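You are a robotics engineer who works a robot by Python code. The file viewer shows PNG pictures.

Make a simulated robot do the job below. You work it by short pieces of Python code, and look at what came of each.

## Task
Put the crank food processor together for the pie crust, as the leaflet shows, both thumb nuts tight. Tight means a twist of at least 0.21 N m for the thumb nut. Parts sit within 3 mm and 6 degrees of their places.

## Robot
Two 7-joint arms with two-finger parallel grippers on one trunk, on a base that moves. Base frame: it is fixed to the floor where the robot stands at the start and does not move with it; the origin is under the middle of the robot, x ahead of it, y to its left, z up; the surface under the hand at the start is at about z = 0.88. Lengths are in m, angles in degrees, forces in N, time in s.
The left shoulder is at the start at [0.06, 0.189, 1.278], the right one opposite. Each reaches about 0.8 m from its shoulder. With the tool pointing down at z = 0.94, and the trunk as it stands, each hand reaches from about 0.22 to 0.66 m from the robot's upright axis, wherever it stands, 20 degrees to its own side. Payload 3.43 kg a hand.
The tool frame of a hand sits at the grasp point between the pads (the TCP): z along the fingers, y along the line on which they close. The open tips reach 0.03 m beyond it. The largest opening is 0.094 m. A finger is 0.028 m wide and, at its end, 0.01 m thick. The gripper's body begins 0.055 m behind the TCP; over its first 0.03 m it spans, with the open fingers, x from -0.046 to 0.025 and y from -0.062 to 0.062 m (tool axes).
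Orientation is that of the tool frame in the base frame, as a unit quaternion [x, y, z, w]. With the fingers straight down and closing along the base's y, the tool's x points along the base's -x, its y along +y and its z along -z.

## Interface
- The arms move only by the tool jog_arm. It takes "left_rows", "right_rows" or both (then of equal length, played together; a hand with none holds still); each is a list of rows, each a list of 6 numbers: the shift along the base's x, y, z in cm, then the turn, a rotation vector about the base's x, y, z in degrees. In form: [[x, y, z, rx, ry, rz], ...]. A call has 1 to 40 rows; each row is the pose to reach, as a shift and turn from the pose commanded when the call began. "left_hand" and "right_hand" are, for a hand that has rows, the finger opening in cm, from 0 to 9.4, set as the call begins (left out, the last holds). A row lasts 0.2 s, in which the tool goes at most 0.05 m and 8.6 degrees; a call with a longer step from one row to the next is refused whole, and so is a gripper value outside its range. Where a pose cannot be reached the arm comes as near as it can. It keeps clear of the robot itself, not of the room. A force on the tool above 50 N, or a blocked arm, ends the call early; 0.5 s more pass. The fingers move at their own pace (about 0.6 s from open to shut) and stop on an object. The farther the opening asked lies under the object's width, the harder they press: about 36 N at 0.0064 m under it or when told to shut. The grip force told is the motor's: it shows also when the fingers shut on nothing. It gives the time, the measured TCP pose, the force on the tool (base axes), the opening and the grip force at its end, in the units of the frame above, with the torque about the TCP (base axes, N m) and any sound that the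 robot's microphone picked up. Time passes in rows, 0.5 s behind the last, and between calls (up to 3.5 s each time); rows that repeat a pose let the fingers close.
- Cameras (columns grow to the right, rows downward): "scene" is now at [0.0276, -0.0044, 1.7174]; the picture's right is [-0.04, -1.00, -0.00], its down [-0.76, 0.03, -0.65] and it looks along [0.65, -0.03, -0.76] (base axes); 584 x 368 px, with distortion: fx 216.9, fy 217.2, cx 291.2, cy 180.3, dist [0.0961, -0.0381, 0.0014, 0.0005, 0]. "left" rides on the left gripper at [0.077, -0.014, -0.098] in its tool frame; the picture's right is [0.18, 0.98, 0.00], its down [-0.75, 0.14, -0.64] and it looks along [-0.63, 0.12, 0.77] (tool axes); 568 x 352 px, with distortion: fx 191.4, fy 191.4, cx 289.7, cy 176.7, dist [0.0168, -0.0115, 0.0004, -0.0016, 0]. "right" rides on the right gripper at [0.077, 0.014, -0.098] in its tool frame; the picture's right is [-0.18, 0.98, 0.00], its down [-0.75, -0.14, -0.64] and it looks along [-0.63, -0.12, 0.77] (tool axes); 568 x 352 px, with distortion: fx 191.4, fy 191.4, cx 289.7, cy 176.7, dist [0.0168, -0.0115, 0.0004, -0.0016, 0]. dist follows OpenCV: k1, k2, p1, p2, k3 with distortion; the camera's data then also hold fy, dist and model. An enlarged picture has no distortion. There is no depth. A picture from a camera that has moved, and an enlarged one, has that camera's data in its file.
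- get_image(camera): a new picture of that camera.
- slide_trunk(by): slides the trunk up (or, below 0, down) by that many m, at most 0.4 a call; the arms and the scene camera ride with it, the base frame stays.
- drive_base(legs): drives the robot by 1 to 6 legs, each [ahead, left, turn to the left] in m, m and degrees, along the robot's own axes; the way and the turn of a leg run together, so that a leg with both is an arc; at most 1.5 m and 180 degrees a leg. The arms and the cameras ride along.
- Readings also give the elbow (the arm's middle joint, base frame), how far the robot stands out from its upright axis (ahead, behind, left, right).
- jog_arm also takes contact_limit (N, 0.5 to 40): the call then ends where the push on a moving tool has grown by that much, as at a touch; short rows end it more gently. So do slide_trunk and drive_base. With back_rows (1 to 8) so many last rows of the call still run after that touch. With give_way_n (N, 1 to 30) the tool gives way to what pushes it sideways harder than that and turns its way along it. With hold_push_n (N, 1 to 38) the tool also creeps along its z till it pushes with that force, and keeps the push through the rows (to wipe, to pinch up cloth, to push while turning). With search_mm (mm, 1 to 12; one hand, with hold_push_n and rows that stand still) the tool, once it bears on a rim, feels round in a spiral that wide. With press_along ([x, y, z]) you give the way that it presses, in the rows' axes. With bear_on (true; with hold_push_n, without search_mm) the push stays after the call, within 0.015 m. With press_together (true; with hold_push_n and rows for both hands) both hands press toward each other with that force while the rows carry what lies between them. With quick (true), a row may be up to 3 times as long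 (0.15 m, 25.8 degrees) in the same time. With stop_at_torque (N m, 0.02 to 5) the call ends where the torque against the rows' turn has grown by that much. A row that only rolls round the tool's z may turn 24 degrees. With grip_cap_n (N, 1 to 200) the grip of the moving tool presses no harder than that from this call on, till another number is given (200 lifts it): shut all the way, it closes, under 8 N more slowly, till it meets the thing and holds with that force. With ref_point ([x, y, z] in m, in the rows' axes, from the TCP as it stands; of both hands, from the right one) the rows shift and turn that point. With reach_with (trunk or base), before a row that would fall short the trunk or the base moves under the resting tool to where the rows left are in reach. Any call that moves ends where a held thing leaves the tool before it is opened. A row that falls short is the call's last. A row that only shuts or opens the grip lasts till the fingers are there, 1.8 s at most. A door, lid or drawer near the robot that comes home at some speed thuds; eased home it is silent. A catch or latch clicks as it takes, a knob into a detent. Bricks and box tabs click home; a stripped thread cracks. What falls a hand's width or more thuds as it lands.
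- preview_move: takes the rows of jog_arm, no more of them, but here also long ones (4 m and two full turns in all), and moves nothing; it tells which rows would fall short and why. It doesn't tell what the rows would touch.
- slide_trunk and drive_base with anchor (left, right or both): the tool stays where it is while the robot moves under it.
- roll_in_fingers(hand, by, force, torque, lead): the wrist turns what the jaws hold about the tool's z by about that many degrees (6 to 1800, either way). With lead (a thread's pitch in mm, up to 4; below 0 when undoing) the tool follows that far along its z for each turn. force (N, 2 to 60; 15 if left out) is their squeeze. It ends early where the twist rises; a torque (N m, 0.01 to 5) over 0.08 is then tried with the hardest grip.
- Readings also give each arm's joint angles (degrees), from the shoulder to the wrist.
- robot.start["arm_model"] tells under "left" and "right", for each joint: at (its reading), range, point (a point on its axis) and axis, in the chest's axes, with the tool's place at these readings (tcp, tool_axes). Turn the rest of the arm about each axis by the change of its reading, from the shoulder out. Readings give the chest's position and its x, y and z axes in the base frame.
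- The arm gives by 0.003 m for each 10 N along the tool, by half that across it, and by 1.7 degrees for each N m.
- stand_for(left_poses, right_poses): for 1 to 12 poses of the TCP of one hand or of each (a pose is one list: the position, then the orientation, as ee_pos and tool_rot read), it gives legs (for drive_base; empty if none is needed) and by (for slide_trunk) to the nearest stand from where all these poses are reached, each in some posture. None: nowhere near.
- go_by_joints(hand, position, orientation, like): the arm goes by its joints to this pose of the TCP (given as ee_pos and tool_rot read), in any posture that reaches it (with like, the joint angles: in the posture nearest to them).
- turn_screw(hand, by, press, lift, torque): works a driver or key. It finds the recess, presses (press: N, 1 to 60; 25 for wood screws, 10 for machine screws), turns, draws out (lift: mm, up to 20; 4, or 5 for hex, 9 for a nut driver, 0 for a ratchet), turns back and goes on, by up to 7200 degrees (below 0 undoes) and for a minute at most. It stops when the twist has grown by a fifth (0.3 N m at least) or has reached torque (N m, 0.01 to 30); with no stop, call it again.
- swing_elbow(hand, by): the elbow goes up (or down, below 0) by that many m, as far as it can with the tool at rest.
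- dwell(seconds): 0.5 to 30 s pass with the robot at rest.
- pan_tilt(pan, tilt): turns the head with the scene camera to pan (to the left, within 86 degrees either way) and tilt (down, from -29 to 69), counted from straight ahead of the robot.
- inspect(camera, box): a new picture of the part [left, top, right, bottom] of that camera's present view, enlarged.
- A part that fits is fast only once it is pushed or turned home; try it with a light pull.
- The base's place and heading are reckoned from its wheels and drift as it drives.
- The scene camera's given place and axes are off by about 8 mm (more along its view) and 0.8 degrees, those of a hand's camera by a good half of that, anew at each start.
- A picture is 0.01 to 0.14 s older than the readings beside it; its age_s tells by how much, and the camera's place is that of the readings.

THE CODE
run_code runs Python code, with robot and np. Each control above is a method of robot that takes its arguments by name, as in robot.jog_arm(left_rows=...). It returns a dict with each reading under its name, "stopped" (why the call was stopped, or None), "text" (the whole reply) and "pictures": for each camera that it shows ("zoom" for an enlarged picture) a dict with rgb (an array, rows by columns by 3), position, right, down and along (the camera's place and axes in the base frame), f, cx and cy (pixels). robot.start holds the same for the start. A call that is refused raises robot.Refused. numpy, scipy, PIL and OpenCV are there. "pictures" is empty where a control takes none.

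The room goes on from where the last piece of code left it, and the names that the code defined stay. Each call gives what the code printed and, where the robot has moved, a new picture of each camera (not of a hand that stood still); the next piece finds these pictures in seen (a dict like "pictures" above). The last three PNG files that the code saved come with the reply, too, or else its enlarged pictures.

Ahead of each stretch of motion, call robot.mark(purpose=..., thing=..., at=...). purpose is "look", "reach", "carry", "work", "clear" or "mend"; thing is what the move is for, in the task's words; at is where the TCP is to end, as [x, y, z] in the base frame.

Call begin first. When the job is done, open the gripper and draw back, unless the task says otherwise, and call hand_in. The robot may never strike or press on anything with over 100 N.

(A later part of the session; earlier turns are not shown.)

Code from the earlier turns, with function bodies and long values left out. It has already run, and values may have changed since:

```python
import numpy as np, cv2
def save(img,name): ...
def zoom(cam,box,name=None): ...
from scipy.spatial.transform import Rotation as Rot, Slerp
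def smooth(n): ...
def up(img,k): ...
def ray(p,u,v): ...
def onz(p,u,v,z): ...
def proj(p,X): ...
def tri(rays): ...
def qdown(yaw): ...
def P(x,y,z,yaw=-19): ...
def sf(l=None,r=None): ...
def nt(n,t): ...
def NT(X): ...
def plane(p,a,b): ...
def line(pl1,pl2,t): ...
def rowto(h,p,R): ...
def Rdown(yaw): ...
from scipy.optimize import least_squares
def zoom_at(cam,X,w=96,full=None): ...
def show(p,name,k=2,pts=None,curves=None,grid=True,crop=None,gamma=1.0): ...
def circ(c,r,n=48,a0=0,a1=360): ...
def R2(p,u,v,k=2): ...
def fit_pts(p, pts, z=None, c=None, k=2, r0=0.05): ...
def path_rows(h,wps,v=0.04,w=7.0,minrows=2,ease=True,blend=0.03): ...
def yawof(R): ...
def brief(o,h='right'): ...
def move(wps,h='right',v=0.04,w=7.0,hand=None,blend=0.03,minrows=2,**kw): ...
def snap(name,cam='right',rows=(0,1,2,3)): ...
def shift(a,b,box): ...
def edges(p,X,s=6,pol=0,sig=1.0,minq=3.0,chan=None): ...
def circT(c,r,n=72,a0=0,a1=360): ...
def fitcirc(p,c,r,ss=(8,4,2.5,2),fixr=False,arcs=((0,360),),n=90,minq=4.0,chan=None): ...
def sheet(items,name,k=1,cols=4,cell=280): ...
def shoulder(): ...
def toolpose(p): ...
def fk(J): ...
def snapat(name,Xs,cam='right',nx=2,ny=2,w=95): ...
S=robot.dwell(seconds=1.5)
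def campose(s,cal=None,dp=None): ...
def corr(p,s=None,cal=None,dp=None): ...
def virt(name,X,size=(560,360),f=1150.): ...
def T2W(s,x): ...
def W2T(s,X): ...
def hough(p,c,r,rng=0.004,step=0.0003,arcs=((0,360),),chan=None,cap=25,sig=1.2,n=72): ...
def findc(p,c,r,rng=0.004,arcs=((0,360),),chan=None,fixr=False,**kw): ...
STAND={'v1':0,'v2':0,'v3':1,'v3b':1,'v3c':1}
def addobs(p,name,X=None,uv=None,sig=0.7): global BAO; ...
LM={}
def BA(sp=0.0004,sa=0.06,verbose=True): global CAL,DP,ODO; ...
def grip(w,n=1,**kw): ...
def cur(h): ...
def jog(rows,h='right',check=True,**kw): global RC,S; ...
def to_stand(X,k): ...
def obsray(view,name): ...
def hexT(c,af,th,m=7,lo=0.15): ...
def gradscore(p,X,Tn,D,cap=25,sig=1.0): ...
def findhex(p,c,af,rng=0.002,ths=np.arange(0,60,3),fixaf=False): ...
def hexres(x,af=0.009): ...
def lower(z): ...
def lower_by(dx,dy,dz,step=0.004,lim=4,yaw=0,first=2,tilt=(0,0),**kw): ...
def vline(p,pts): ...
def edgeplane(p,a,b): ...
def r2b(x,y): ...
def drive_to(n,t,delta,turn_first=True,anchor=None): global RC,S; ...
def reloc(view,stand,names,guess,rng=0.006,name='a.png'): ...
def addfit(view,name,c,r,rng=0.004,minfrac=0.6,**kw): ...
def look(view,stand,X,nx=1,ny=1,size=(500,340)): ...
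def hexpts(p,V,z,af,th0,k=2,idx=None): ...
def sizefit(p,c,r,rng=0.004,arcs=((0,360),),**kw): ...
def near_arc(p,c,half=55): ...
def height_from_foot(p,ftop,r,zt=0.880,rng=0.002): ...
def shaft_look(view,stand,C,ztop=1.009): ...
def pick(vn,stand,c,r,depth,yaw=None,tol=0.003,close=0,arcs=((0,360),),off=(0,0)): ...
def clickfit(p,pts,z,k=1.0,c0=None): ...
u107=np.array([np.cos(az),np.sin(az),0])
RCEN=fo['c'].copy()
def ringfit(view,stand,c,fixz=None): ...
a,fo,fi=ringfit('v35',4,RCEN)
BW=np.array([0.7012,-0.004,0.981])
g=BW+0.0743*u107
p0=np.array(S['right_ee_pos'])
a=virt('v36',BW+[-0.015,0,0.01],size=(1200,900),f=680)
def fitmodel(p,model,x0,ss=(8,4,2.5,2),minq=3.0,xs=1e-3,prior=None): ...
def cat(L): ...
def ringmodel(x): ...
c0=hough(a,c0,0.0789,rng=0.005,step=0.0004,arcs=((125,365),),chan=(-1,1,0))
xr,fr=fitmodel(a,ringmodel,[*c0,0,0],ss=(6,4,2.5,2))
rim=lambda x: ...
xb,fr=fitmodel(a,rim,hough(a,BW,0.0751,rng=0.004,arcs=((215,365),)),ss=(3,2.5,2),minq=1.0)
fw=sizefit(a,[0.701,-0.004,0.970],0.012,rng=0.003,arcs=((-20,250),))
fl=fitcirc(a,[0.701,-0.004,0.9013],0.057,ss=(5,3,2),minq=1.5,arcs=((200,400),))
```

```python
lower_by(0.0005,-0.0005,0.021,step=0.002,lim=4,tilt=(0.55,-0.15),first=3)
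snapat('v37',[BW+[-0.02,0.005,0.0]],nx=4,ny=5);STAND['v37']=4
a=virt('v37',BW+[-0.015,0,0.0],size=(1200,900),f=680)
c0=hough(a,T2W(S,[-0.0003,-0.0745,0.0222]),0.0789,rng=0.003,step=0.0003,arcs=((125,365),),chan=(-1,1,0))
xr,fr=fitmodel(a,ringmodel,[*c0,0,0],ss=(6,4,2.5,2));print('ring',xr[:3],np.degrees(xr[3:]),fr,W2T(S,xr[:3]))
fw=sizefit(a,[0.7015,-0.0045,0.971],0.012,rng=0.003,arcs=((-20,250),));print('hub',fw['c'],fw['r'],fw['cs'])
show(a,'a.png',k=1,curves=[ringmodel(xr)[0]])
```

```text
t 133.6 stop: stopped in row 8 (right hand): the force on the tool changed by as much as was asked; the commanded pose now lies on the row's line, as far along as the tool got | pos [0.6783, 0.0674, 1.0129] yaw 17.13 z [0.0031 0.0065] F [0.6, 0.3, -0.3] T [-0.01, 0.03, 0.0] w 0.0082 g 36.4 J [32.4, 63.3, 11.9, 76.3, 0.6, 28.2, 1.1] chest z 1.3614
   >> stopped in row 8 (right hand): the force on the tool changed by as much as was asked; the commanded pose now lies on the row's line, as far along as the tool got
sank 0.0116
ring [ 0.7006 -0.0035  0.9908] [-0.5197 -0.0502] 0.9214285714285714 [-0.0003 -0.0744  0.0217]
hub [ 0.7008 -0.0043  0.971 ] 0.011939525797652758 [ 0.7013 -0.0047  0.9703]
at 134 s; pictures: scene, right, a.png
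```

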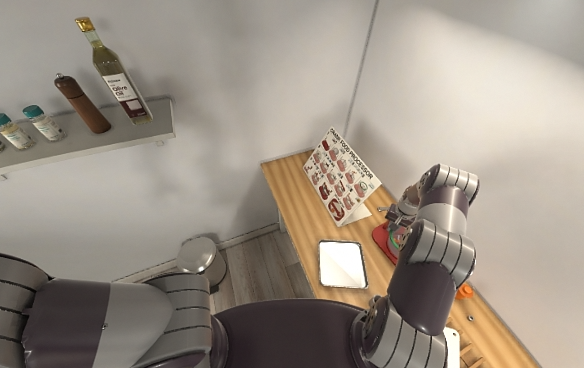

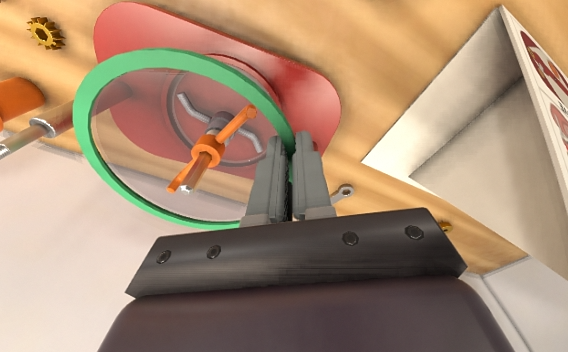

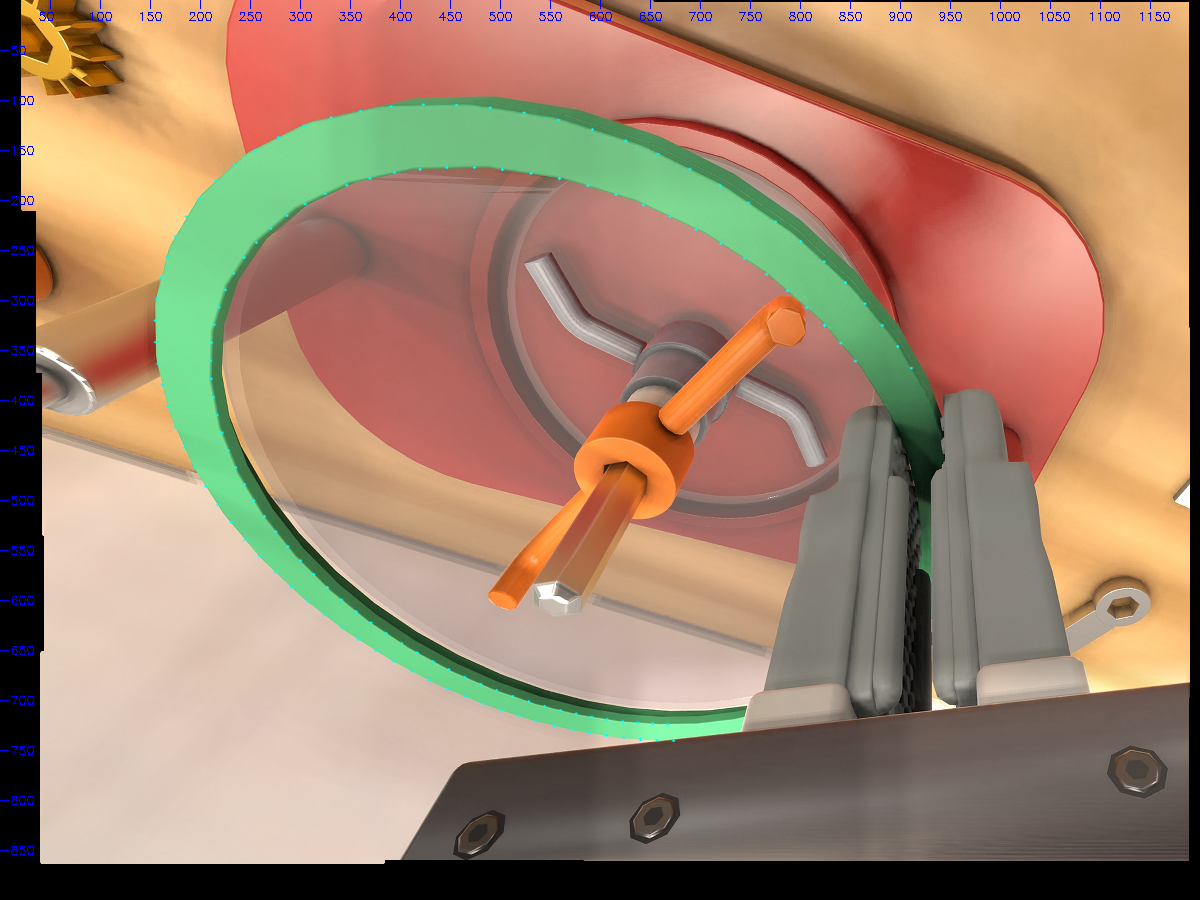

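```python
rim=lambda x:cat([circT(x,0.0751,30,235,350),circT(x,0.0721,50,215,365)])
xb,fr=fitmodel(a,lambda x:circT(x,0.0721,80,215,365),[0.7013,-0.0046,0.9822],ss=(4,2.5,2),minq=1.0);print('rim',xb,fr,xb-xr[:3])
xb2,fr=fitmodel(a,lambda x:circT([x[0],x[1],0.9822],0.0721,80,215,365),[0.7013,-0.0046],ss=(4,2.5,2),minq=1.0);print('rim',xb2,fr,xb2-xr[:2])
b=virt('v37',[0.70,-0.078,0.983],size=(600,450));show(b,'a.png',curves=[circT(xb,0.0721,200)[0]])
b=virt('v37',[0.765,-0.04,0.983],size=(600,350));show(b,'b.png',curves=[circT(xb,0.0721,200)[0]])
```

```text
rim [ 0.7015 -0.0046  0.9816] 0.9875 [ 0.0009 -0.0011 -0.0093]
rim [ 0.7009 -0.0038] 0.9375 [ 0.0003 -0.0004]
at 134 s; pictures: a.png, b.png
```

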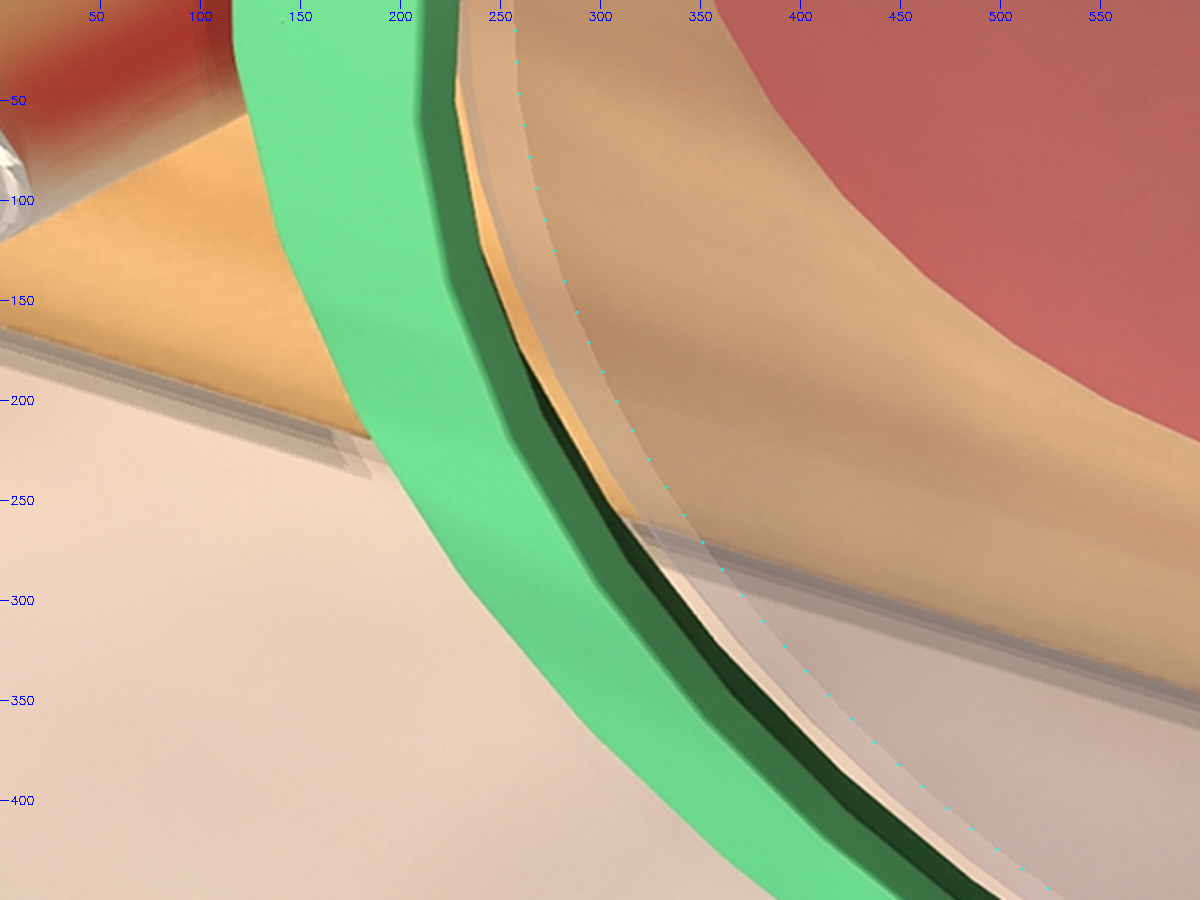

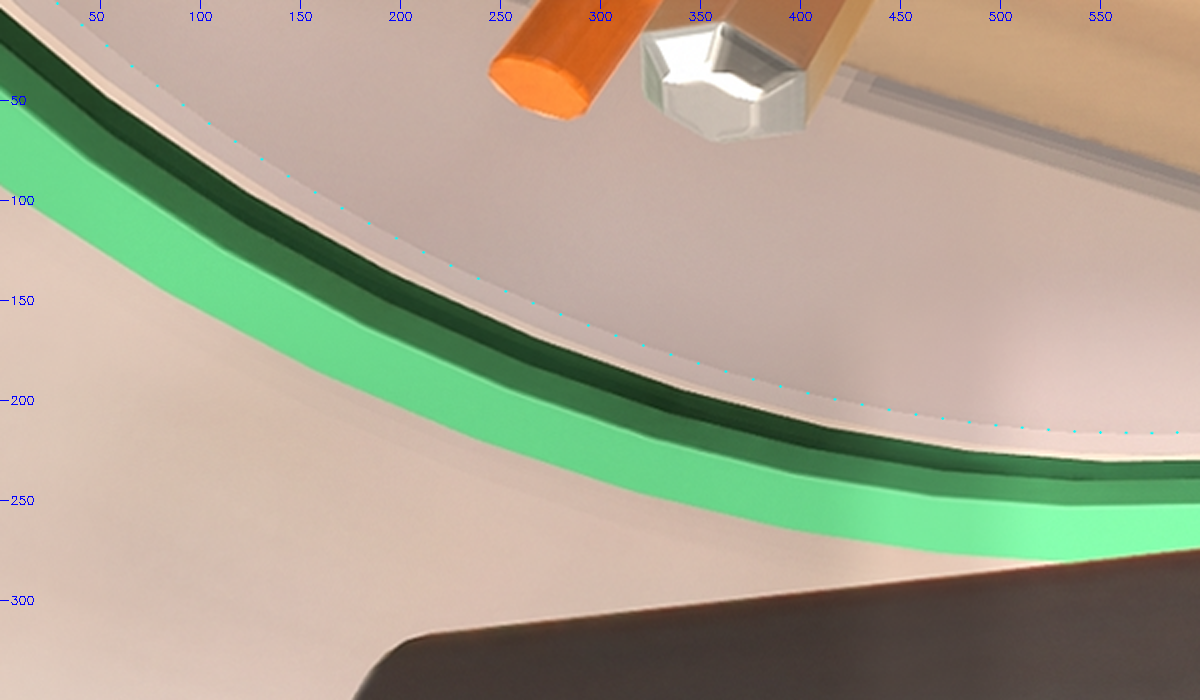

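```python
dx,dy=0.08,-0.14
rows=[[0,0,0.07,0,0,0],[dx,dy,0.07,0,0,0]]+[[dx,dy,-z,0,0,0] for z in (0.0,0.12,0.24,0.36,0.48,0.6,0.72,0.84)]
z0=S['right_ee_pos'][2];jog(rows,contact_limit=4);print('sank',z0-S['right_ee_pos'][2])
snapat('v38',[BW+[-0.02,0.005,0.0]],nx=4,ny=5);STAND['v38']=4
a=virt('v38',BW+[-0.015,0,0.0],size=(1200,900),f=680)
c0=hough(a,T2W(S,[-0.0003,-0.0745,0.0218]),0.0789,rng=0.003,step=0.0003,arcs=((125,365),),chan=(-1,1,0))
xr,fr=fitmodel(a,ringmodel,[*c0,0,0],ss=(6,4,2.5,2));print('ring',xr[:3],np.degrees(xr[3:]),fr,W2T(S,xr[:3]))
fw=sizefit(a,[0.7015,-0.0045,0.971],0.012,rng=0.003,arcs=((-20,250),));print('hub',fw['c'],fw['r'],fw['cs'])
show(a,'a.png',k=1,curves=[ringmodel(xr)[0]])
```

```text
t 136.1 stop: stopped in row 10 (right hand): the force on the tool changed by as much as was asked; the commanded pose now lies on the row's line, as far along as the tool got | pos [0.6792, 0.0643, 1.0088] yaw 17.25 z [0.0031 0.0065] F [0.1, 0.6, 1.7] T [-0.02, 0.02, 0.04] w 0.0082 g 36.1 J [32.7, 64.0, 12.0, 75.7, 0.6, 27.9, 0.7] chest z 1.3614
   >> stopped in row 10 (right hand): the force on the tool changed by as much as was asked; the commanded pose now lies on the row's line, as far along as the tool got
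sank 0.0040999999999999925
ring [ 0.7017 -0.0066  0.9868] [-0.6599 -0.1862] 0.9428571428571428 [-0.0004 -0.0745  0.0216]
hub [ 0.7023 -0.0065  0.971 ] 0.012042346101817442 [ 0.702  -0.0063  0.9715]
at 136 s; pictures: scene, right, a.png
```

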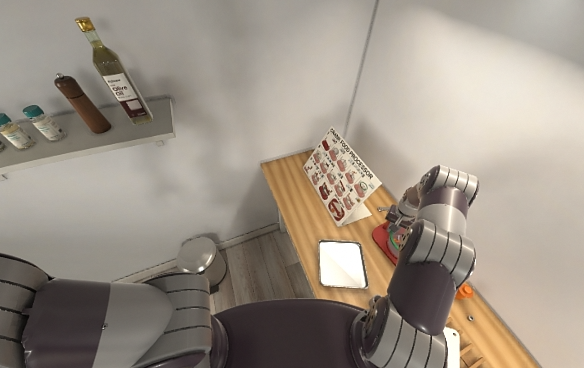

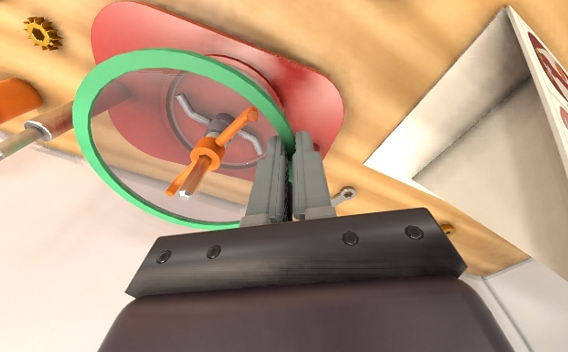

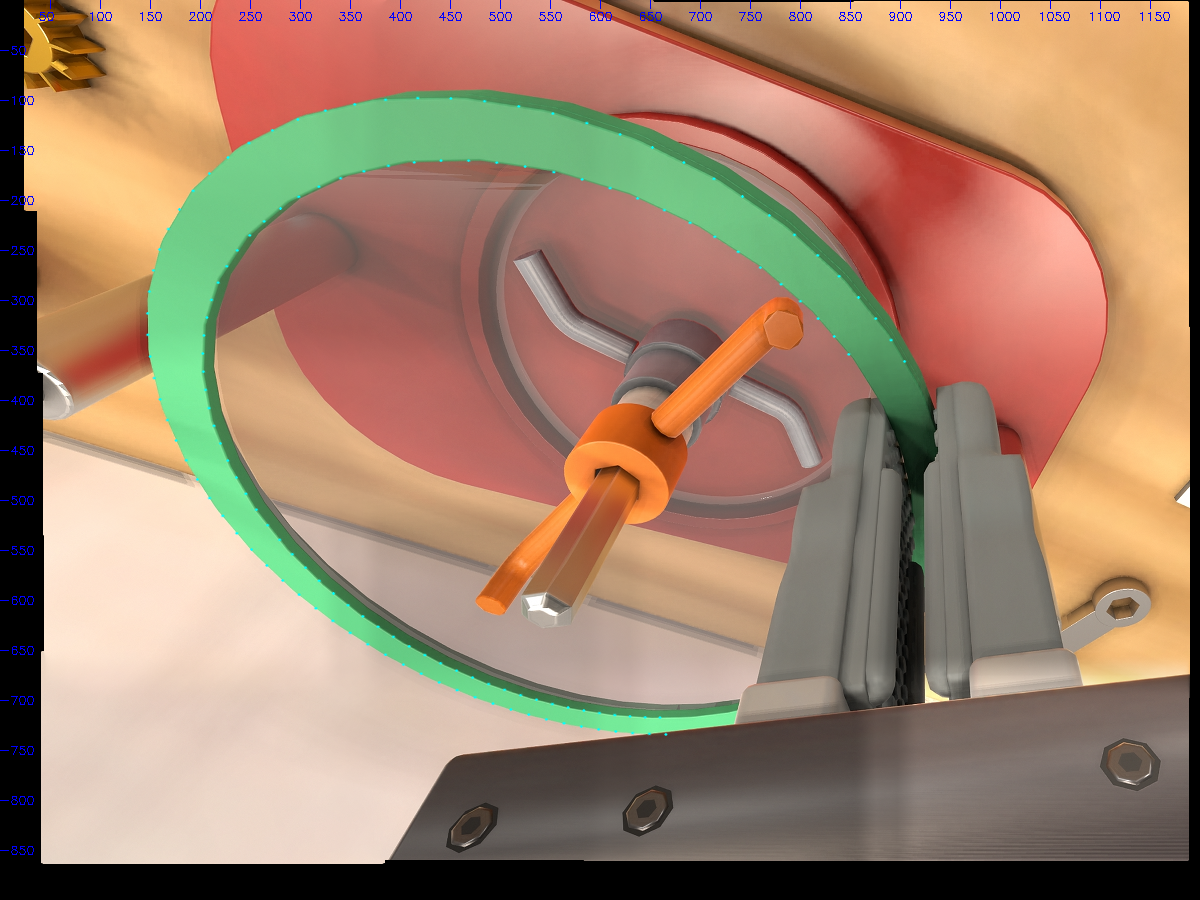

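```python
p0=np.array(S['right_ee_pos'])
robot.mark(purpose='clear',thing='green ring',at=list(p0+[0,0,0.06]))
jog([[0]*6]+path_rows('right',[(p0+[0,0,0.025],None),(p0+[-0.02,-0.015,0.065],None)],v=0.025,blend=0.008),right_hand=2.4)
snapat('v39',[BW+[-0.01,0.0,0.0]],nx=4,ny=4);STAND['v39']=4
a=virt('v39',BW+[-0.01,0,0.0],size=(1200,900),f=850)
c0=hough(a,[0.7015,-0.005,0.9855],0.0789,rng=0.004,step=0.0003,arcs=((125,365),),chan=(-1,1,0))
xr,fr=fitmodel(a,ringmodel,[*c0,0,0],ss=(6,4,2.5,2));print('ring',xr[:3],np.degrees(xr[3:]),fr)
fw=sizefit(a,[0.7015,-0.0045,0.971],0.012,rng=0.003,arcs=((10,250),));print('hub',fw['c'],fw['r'],fw['cs'])
show(a,'a.png',k=1,curves=[ringmodel(xr)[0]])
snapat('v39',[[0.44,-0.24,0.9],[0.49,-0.215,0.9],[0.36,-0.21,0.9],[0.55,-0.275,0.9]],nx=1,ny=2)
b=virt('v10',[0.44,-0.24,0.9],size=(900,900),f=1150);show(b,'b.png',k=1.2)
```

```text
t 137.9 stop: None | pos [0.657, 0.051, 1.0726] yaw 17.25 z [0.0031 0.0065] F [-0.1, 0.8, -0.3] T [0.01, 0.0, -0.01] w 0.0236 g 0.1 J [33.6, 50.4, 13.8, 87.3, 0.7, 28.1, -0.2] chest z 1.3615
ring [ 0.6988 -0.0038  0.9845] [-1.2825 -0.2754] 0.6
hub [ 0.6999 -0.0046  0.971 ] 0.011880234876733934 [ 0.7011 -0.0051  0.969 ]
at 138 s; pictures: scene, right, a.png, b.png
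```

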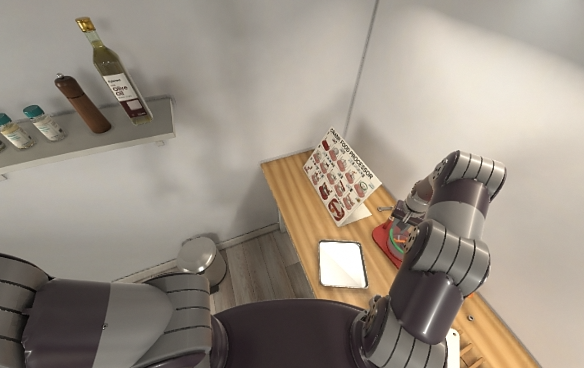

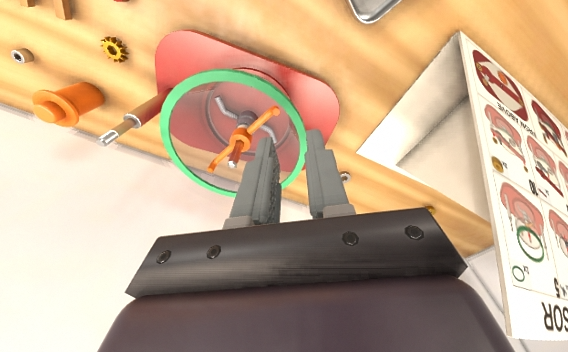

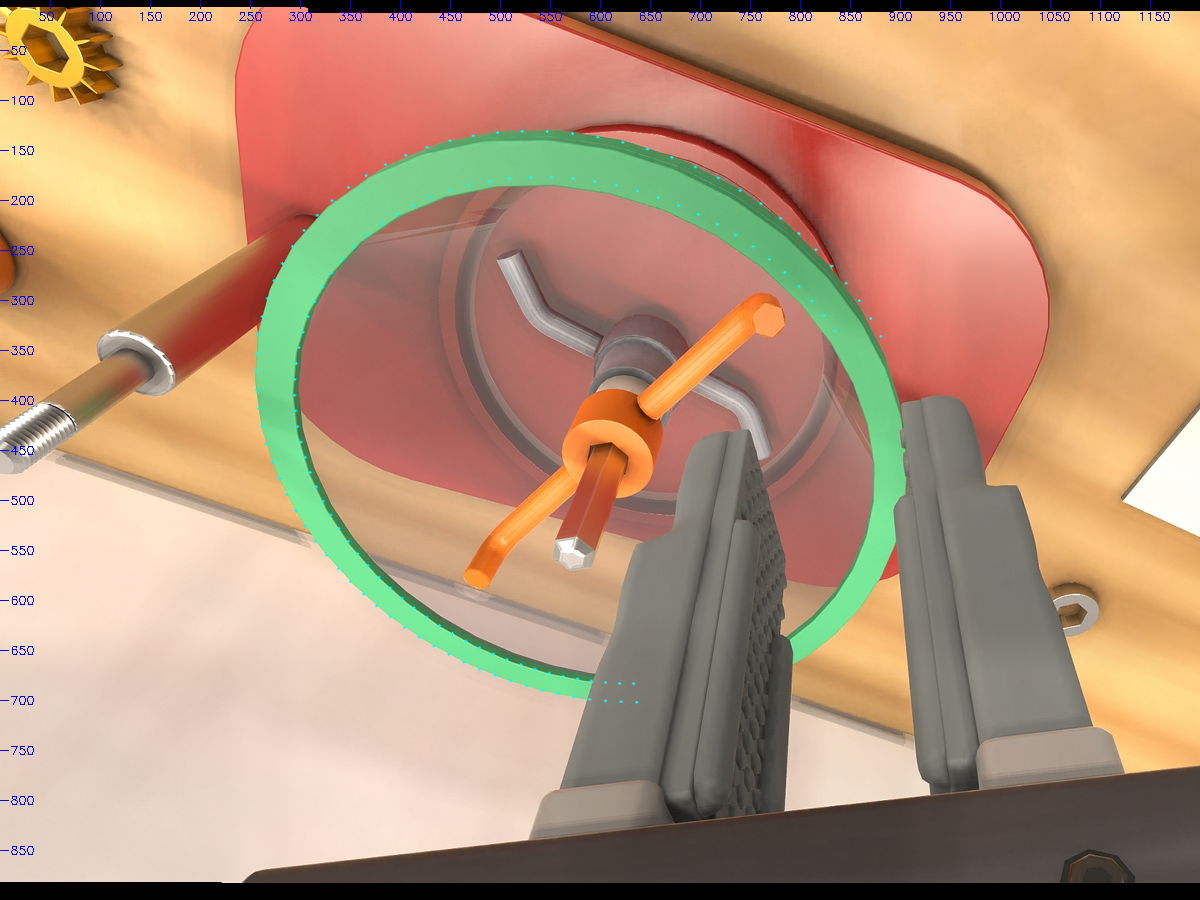

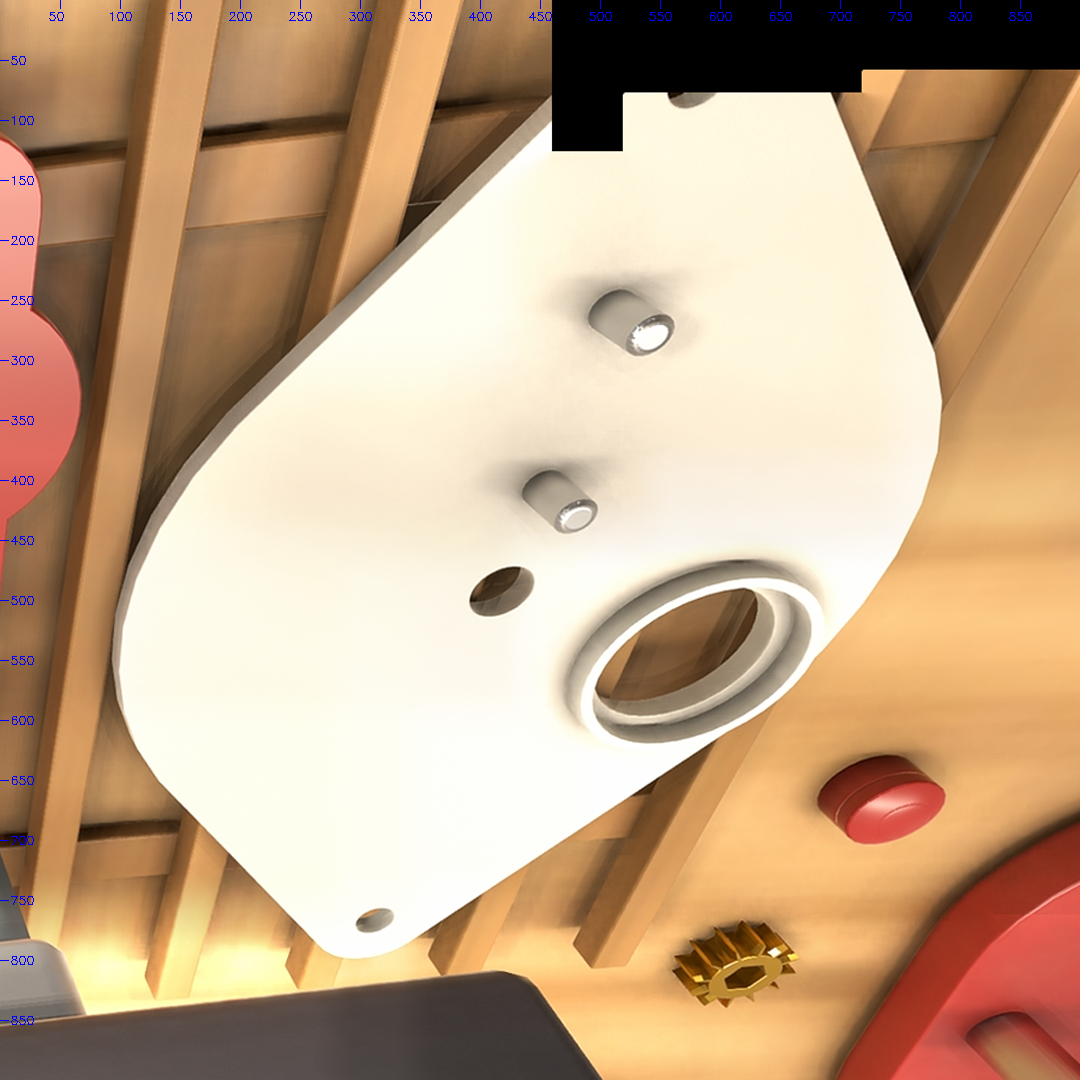

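```python
def rm2(x):
    Rr=Rot.from_rotvec([x[3],x[4],0]);X,Tn=cat([circT([0,0,0],0.0789,40,215,350),circT([0,0,0],0.0708,90,70,345)])
    return Rr.apply(X)+x[:3],Rr.apply(Tn)
xr,fr=fitmodel(a,rm2,[0.7008,-0.005,0.9845,0,0],ss=(4,3,2,2));print('ring',xr[:3],np.degrees(xr[3:]),fr)
c=to_stand(LM['Rsh'],4);f=sizefit(a,c,0.0079,rng=0.004);print('Rsh',f['c'],f['r'],f['cs'])
show(a,'a.png',k=1,curves=[rm2(xr)[0]])
zl=0.902;K=1.2
def ck(u,v,z): return onz(b,(u+.5)/K-.5,(v+.5)/K-.5,z)
ch=findc(b,ck(502,591,zl),0.006,rng=0.002);print('centre hole',ch['c'],ch['r'])
fh=findc(b,ck(375,920,zl),0.0048,rng=0.002);print('far hole',fh['c'],fh['r'])
ax=(ch['c']-fh['c']);ax/=np.linalg.norm(ax);ay=np.cross([0,0,1],ax);print('axis',np.degrees(np.arctan2(ax[1],ax[0])),np.linalg.norm(ch['c']-fh['c']))
def loc(X): return np.round([(X-ch['c'])@ax,(X-ch['c'])@ay,X[2]-zl],4)
fe=findc(b,ck(678,651,zl),0.018,rng=0.004,arcs=((120,300),));print('feed',loc(fe['c']),fe['r'],fe['frac'])
for z in (0.906,0.908,0.910):
    co,ro=clickfit(b,[(580,700),(620,622),(700,582),(770,576),(825,620),(790,690),(720,735),(650,749)],z,K);ci,ri=clickfit(b,[(594,700),(632,628),(705,593),(770,588),(811,622),(780,682),(715,729),(650,742)],z,K);print(z,loc(co),ro,loc(ci),ri)
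print('foot',[ (loc(c),r) for c,r in [clickfit(b,[(567,690),(600,625),(660,580),(730,561),(785,570)],zl,K)]])
for u,v,uf,vf in [(577,517,547,489),(650,334,614,313)]:
    print('pin foot',loc(ck(uf,vf,zl)),[loc(ck(u,v,z)) for z in (0.912,0.914,0.916)])
```

```text
ring [ 0.7005 -0.0054  0.9839] [-0.0308  0.3773] 0.9923076923076923
Rsh [ 0.6783 -0.1064  0.9854] 0.007733456048661549 [ 0.6804 -0.1096  0.9815]
centre hole [ 0.4491 -0.2486  0.902 ] 0.00647570375687616
far hole [ 0.5494 -0.2786  0.902 ] 0.004692692351407035
axis 163.31190028776135 0.10467355984539889
feed [-0.0226 -0.047   0.    ] 0.01822025663519405 0.6444444444444445
0.906 [-0.0229 -0.0475  0.004 ] 0.02490900104583199 [-0.0232 -0.0476  0.004 ] 0.021837733030833875
0.908 [-0.0212 -0.0456  0.006 ] 0.02471192398328203 [-0.0215 -0.0457  0.006 ] 0.021664955476627203
0.91 [-0.0195 -0.0438  0.008 ] 0.02451484692073203 [-0.0198 -0.0438  0.008 ] 0.021492177922415926
foot [(array([-0.0214, -0.0464,  0.    ]), np.float64(0.0239571138056673))]
pin foot [ 0.0252 -0.0013  0.    ] [array([ 0.0242, -0.0021,  0.01  ]), array([ 0.0256, -0.0005,  0.012 ]), array([0.0269, 0.001 , 0.014 ])]
pin foot [ 0.0631 -0.001   0.    ] [array([ 0.063 , -0.0017,  0.01  ]), array([ 0.0641, -0.0001,  0.012 ]), array([0.0651, 0.0014, 0.014 ])]
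at 138 s; pictures: a.png
```

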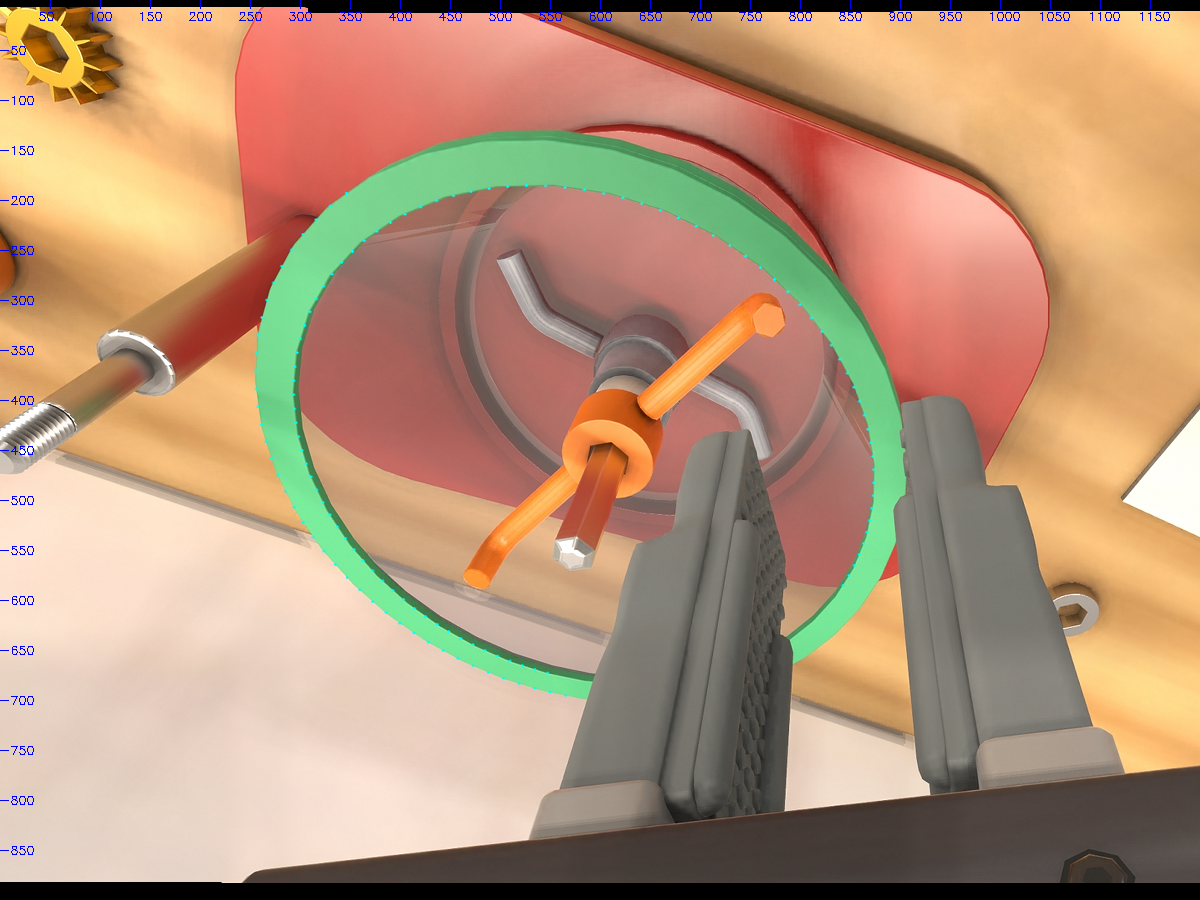

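```python
ch4=to_stand(ch['c']-[0,-0.0012,0],4);ang=np.radians(163.3+0.5);ax=np.array([np.cos(ang),np.sin(ang),0]);ay=np.cross([0,0,1],ax)
col=ch4-0.022*ax-0.047*ay;print(ch4,col)
robot.mark(purpose='reach',thing='lid',at=[col[0],col[1],0.932])
move([([0.61,-0.04,1.075],Rdown(-30)),([0.53,-0.16,1.05],Rdown(-115)),([col[0],col[1],0.985],Rdown(-176))],hand=7.0,w=8.3,blend=0.04)
snapat('v40',[ch4-0.105*ax,col,ch4,ch4+0.026*ax,ch4+0.065*ax,ch4+0.105*ax,ch4-0.06*ax+0.04*ay,ch4+0.075*ay,ch4-0.06*ax-0.04*ay],nx=1,ny=2);STAND['v40']=4
a=virt('v40',ch4-0.035*ax,size=(1200,1000),f=900);show(a,'a.png',k=1)
```

```text
[ 0.4536 -0.2443  0.902 ] [ 0.4879 -0.2053  0.902 ]
t 143.8 stop: None | pos [0.4884, -0.2071, 0.9865] yaw -175.99 z [ 0.0021 -0.0039] F [-0.5, -0.1, -0.4] T [0.01, 0.03, -0.02] w 0.0705 g 0.0 J [77.1, 45.4, 35.6, 105.6, 0.6, -6.8, 149.2] chest z 1.3627
at 144 s; pictures: scene, right, a.png
```

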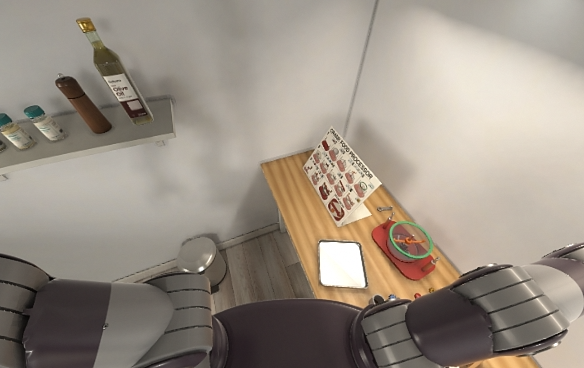

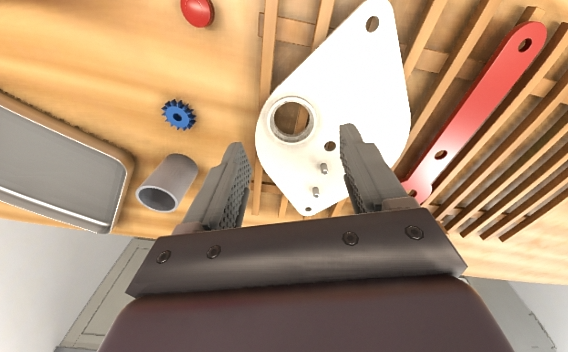

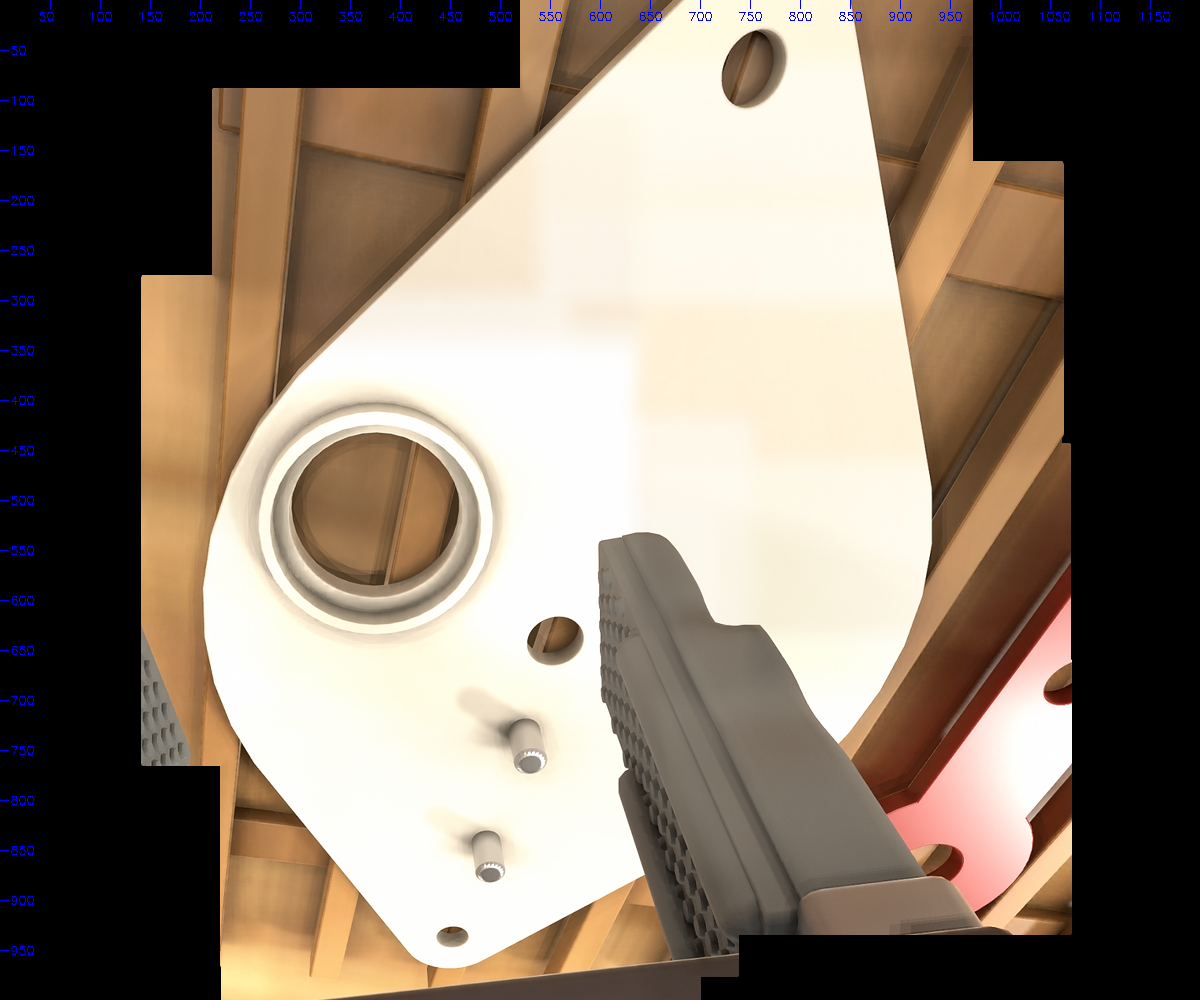

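```python
def segT(A,B,n=20):
    A=np.array(A,float);B=np.array(B,float);s=np.linspace(0,1,n)[:,None];return A+s*(B-A),np.repeat([(B-A)/np.linalg.norm(B-A)],n,0)
def place(L,x):
    # x: cx,cy,cz,yaw(rad),[tiltx,tilty]
    Rr=Rot.from_rotvec([0,0,x[3]])
    if len(x)>4: Rr=Rot.from_rotvec([x[4],x[5],0])*Rr
    X,Tn=cat(L);return Rr.apply(X)+x[:3],Rr.apply(Tn)
hs=[findc(a,onz(a,*uv,0.902),r,rng=0.001) for uv,r in [((754,68),0.0047),((555,640),0.0064),((452,936),0.0047)]]
print([(h['c'],round(h['r'],4),h['frac']) for h in hs],np.linalg.norm(hs[0]['c']-hs[2]['c']))
HOLES=[circT([-0.105,0,0],0.00478,30),circT([0,0,0],0.0065,30),circT([0.105,0,0],0.00478,30)]
d=hs[2]['c']-hs[0]['c'];xl,fr=fitmodel(a,lambda x:place(HOLES,x),[*hs[1]['c'],np.arctan2(d[1],d[0])],ss=(3,2,2));print(xl,np.degrees(xl[3]),fr)
def lloc(X,x): return Rot.from_rotvec([0,0,-x[3]]).apply(np.array(X)-x[:3])
z=xl[2]
for h in (0.005,0.006):
    co,ro=clickfit(a,[(258,520),(300,436),(376,411),(460,445),(493,520),(455,604),(376,633),(295,603)],z+h);f=fitcirc(a,co,ro,ss=(3,2),minq=2)
    fi=fitcirc(a,f['c'],0.0217,ss=(3,2),minq=2);print(h,lloc(f['c'],xl),f['r'],f['frac'],lloc(fi['c'],xl),fi['r'])
co,ro=clickfit(a,[(293,520),(310,563),(376,597),(440,565),(461,520)],z);print('feed',lloc(co,xl),ro)
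for uv in [(530,762),(489,873)]: print([lloc(onz(a,*uv,z+h),xl) for h in (0.012,0.013,0.014)])
for pts in [[(310,372),(480,206),(670,15)],[(855,30),(885,210),(928,470)],[(255,765),(330,858),(410,950)],[(480,962),(640,878)]]:
    print(np.array([lloc(onz(a,*uv,z),xl)[:2] for uv in pts]).round(4).tolist())
for uv in [(203,600),(232,470),(932,520),(900,660)]: print(np.linalg.norm(lloc(onz(a,*uv,z),xl)[:2]),end=' ')
show(a,'a.png',k=1,curves=[place(HOLES,xl)[0],circ(f['c'],f['r'])])
```

```text
[(array([ 0.5552, -0.2747,  0.902 ]), np.float64(0.0049), np.float64(1.0)), (array([ 0.4546, -0.2453,  0.902 ]), np.float64(0.0064), np.float64(1.0)), (array([ 0.3544, -0.2161,  0.902 ]), np.float64(0.0047), np.float64(1.0))] 0.20919864763642276
[ 0.4543 -0.2455  0.9013  2.8581] 163.7593483004194 0.8333333333333334
0.005 [-0.0214 -0.046   0.005 ] 0.024059254553378512 0.9666666666666667 [-0.0214 -0.0461  0.005 ] 0.02167302846565575
0.006 [-0.0218 -0.0461  0.006 ] 0.023923222681992703 0.9666666666666667 [-0.0218 -0.0462  0.006 ] 0.021550381567788292
feed [-0.0217 -0.0457  0.    ] 0.017603049438972427
[array([0.0267, 0.0001, 0.012 ]), array([ 0.026 , -0.0003,  0.013 ]), array([ 0.0252, -0.0006,  0.014 ])]
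[array([ 0.0649, -0.0001,  0.012 ]), array([ 0.0639, -0.0005,  0.013 ]), array([ 0.063 , -0.0008,  0.014 ])]
[[-0.0486, -0.0634], [-0.08, -0.0381], [-0.1091, -0.0155]]
[[-0.1121, 0.0134], [-0.091, 0.0305], [-0.051, 0.0628]]
[[0.0484, -0.0652], [0.0782, -0.0414], [0.1132, -0.0114]]
[[0.1152, 0.0114], [0.0711, 0.0473]]
0.08096974274502455 0.08136432677469906 0.08095114203957886 0.08191165867278692
at 144 s; pictures: a.png
```

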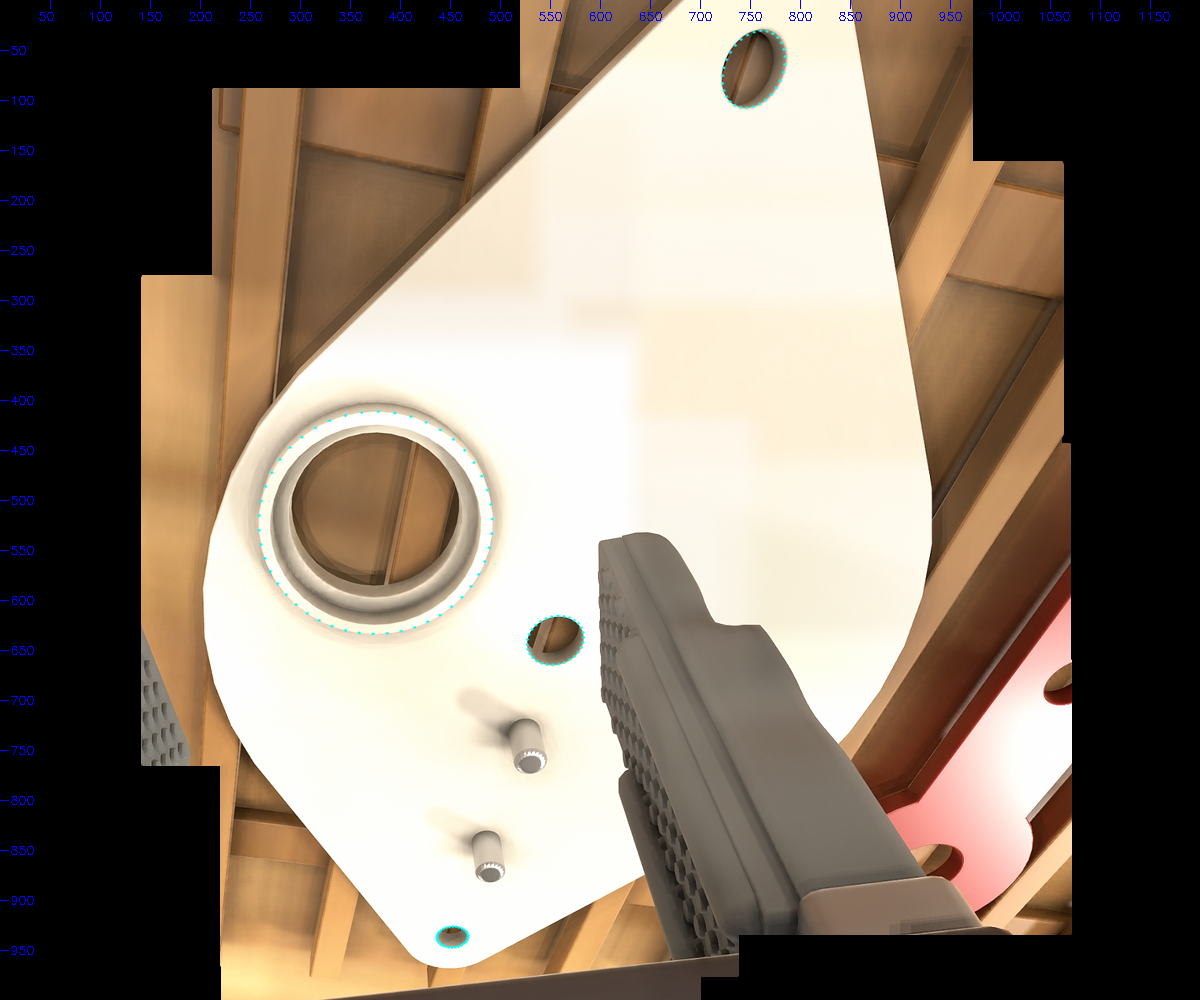

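```python
COL=np.array([-0.0215,-0.046,0.0055])
def lw(v,x):
    Rr=Rot.from_rotvec([0,0,x[3]])
    if len(x)>4: Rr=Rot.from_rotvec([x[4],x[5],0])*Rr
    return Rr.apply(v)+x[:3]
snapat('v40',[to_stand(LM['blue'],4),[0.578,-0.14,0.89],[0.43,-0.058,0.93],[0.535,-0.395,0.902],[0.435,-0.365,0.902]],nx=1,ny=2)
c=lw(COL,xl);print(c)
move([([c[0],c[1],0.942],Rdown(-176))],v=0.02,hand=6.0)
lower_by(0,0,0.015,step=0.002,lim=2.5)
a=look('v41',4,c,nx=2,ny=2,size=(700,520));f=findc(a,c,0.024,rng=0.004);print(f['c'],f['r'],f['frac'],W2T(S,f['c']))
show(a,'a.png',k=1.6,curves=[circ(f['c'],f['r'])])
```

```text
[ 0.4878 -0.2073  0.9068]
t 145.6 stop: None | pos [0.4897, -0.2061, 0.9405] yaw -175.87 z [0.002  0.0001] F [0.3, -0.8, 0.0] T [0.02, 0.02, -0.02] w 0.0601 g 0.2 J [77.0, 54.1, 36.4, 98.2, 0.3, -8.7, 149.7] chest z 1.3627
t 147.5 stop: stopped in row 7 (right hand): the force on the tool changed by as much as was asked; the commanded pose now lies on the row's line, as far along as the tool got | pos [0.4882, -0.2053, 0.9329] yaw -175.87 z [0.002  0.0001] F [0.3, -0.2, 0.9] T [0.01, -0.01, 0.01] w 0.0601 g 0.0 J [77.0, 55.8, 36.6, 96.8, 0.2, -9.3, 149.7] chest z 1.3627
   >> stopped in row 7 (right hand): the force on the tool changed by as much as was asked; the commanded pose now lies on the row's line, as far along as the tool got
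sank 0.0076
[ 0.4865 -0.206   0.9068] 0.024135840501882014 0.9555555555555556 [-0.0018  0.0005  0.0261]
at 148 s; pictures: scene, right, a.png
```

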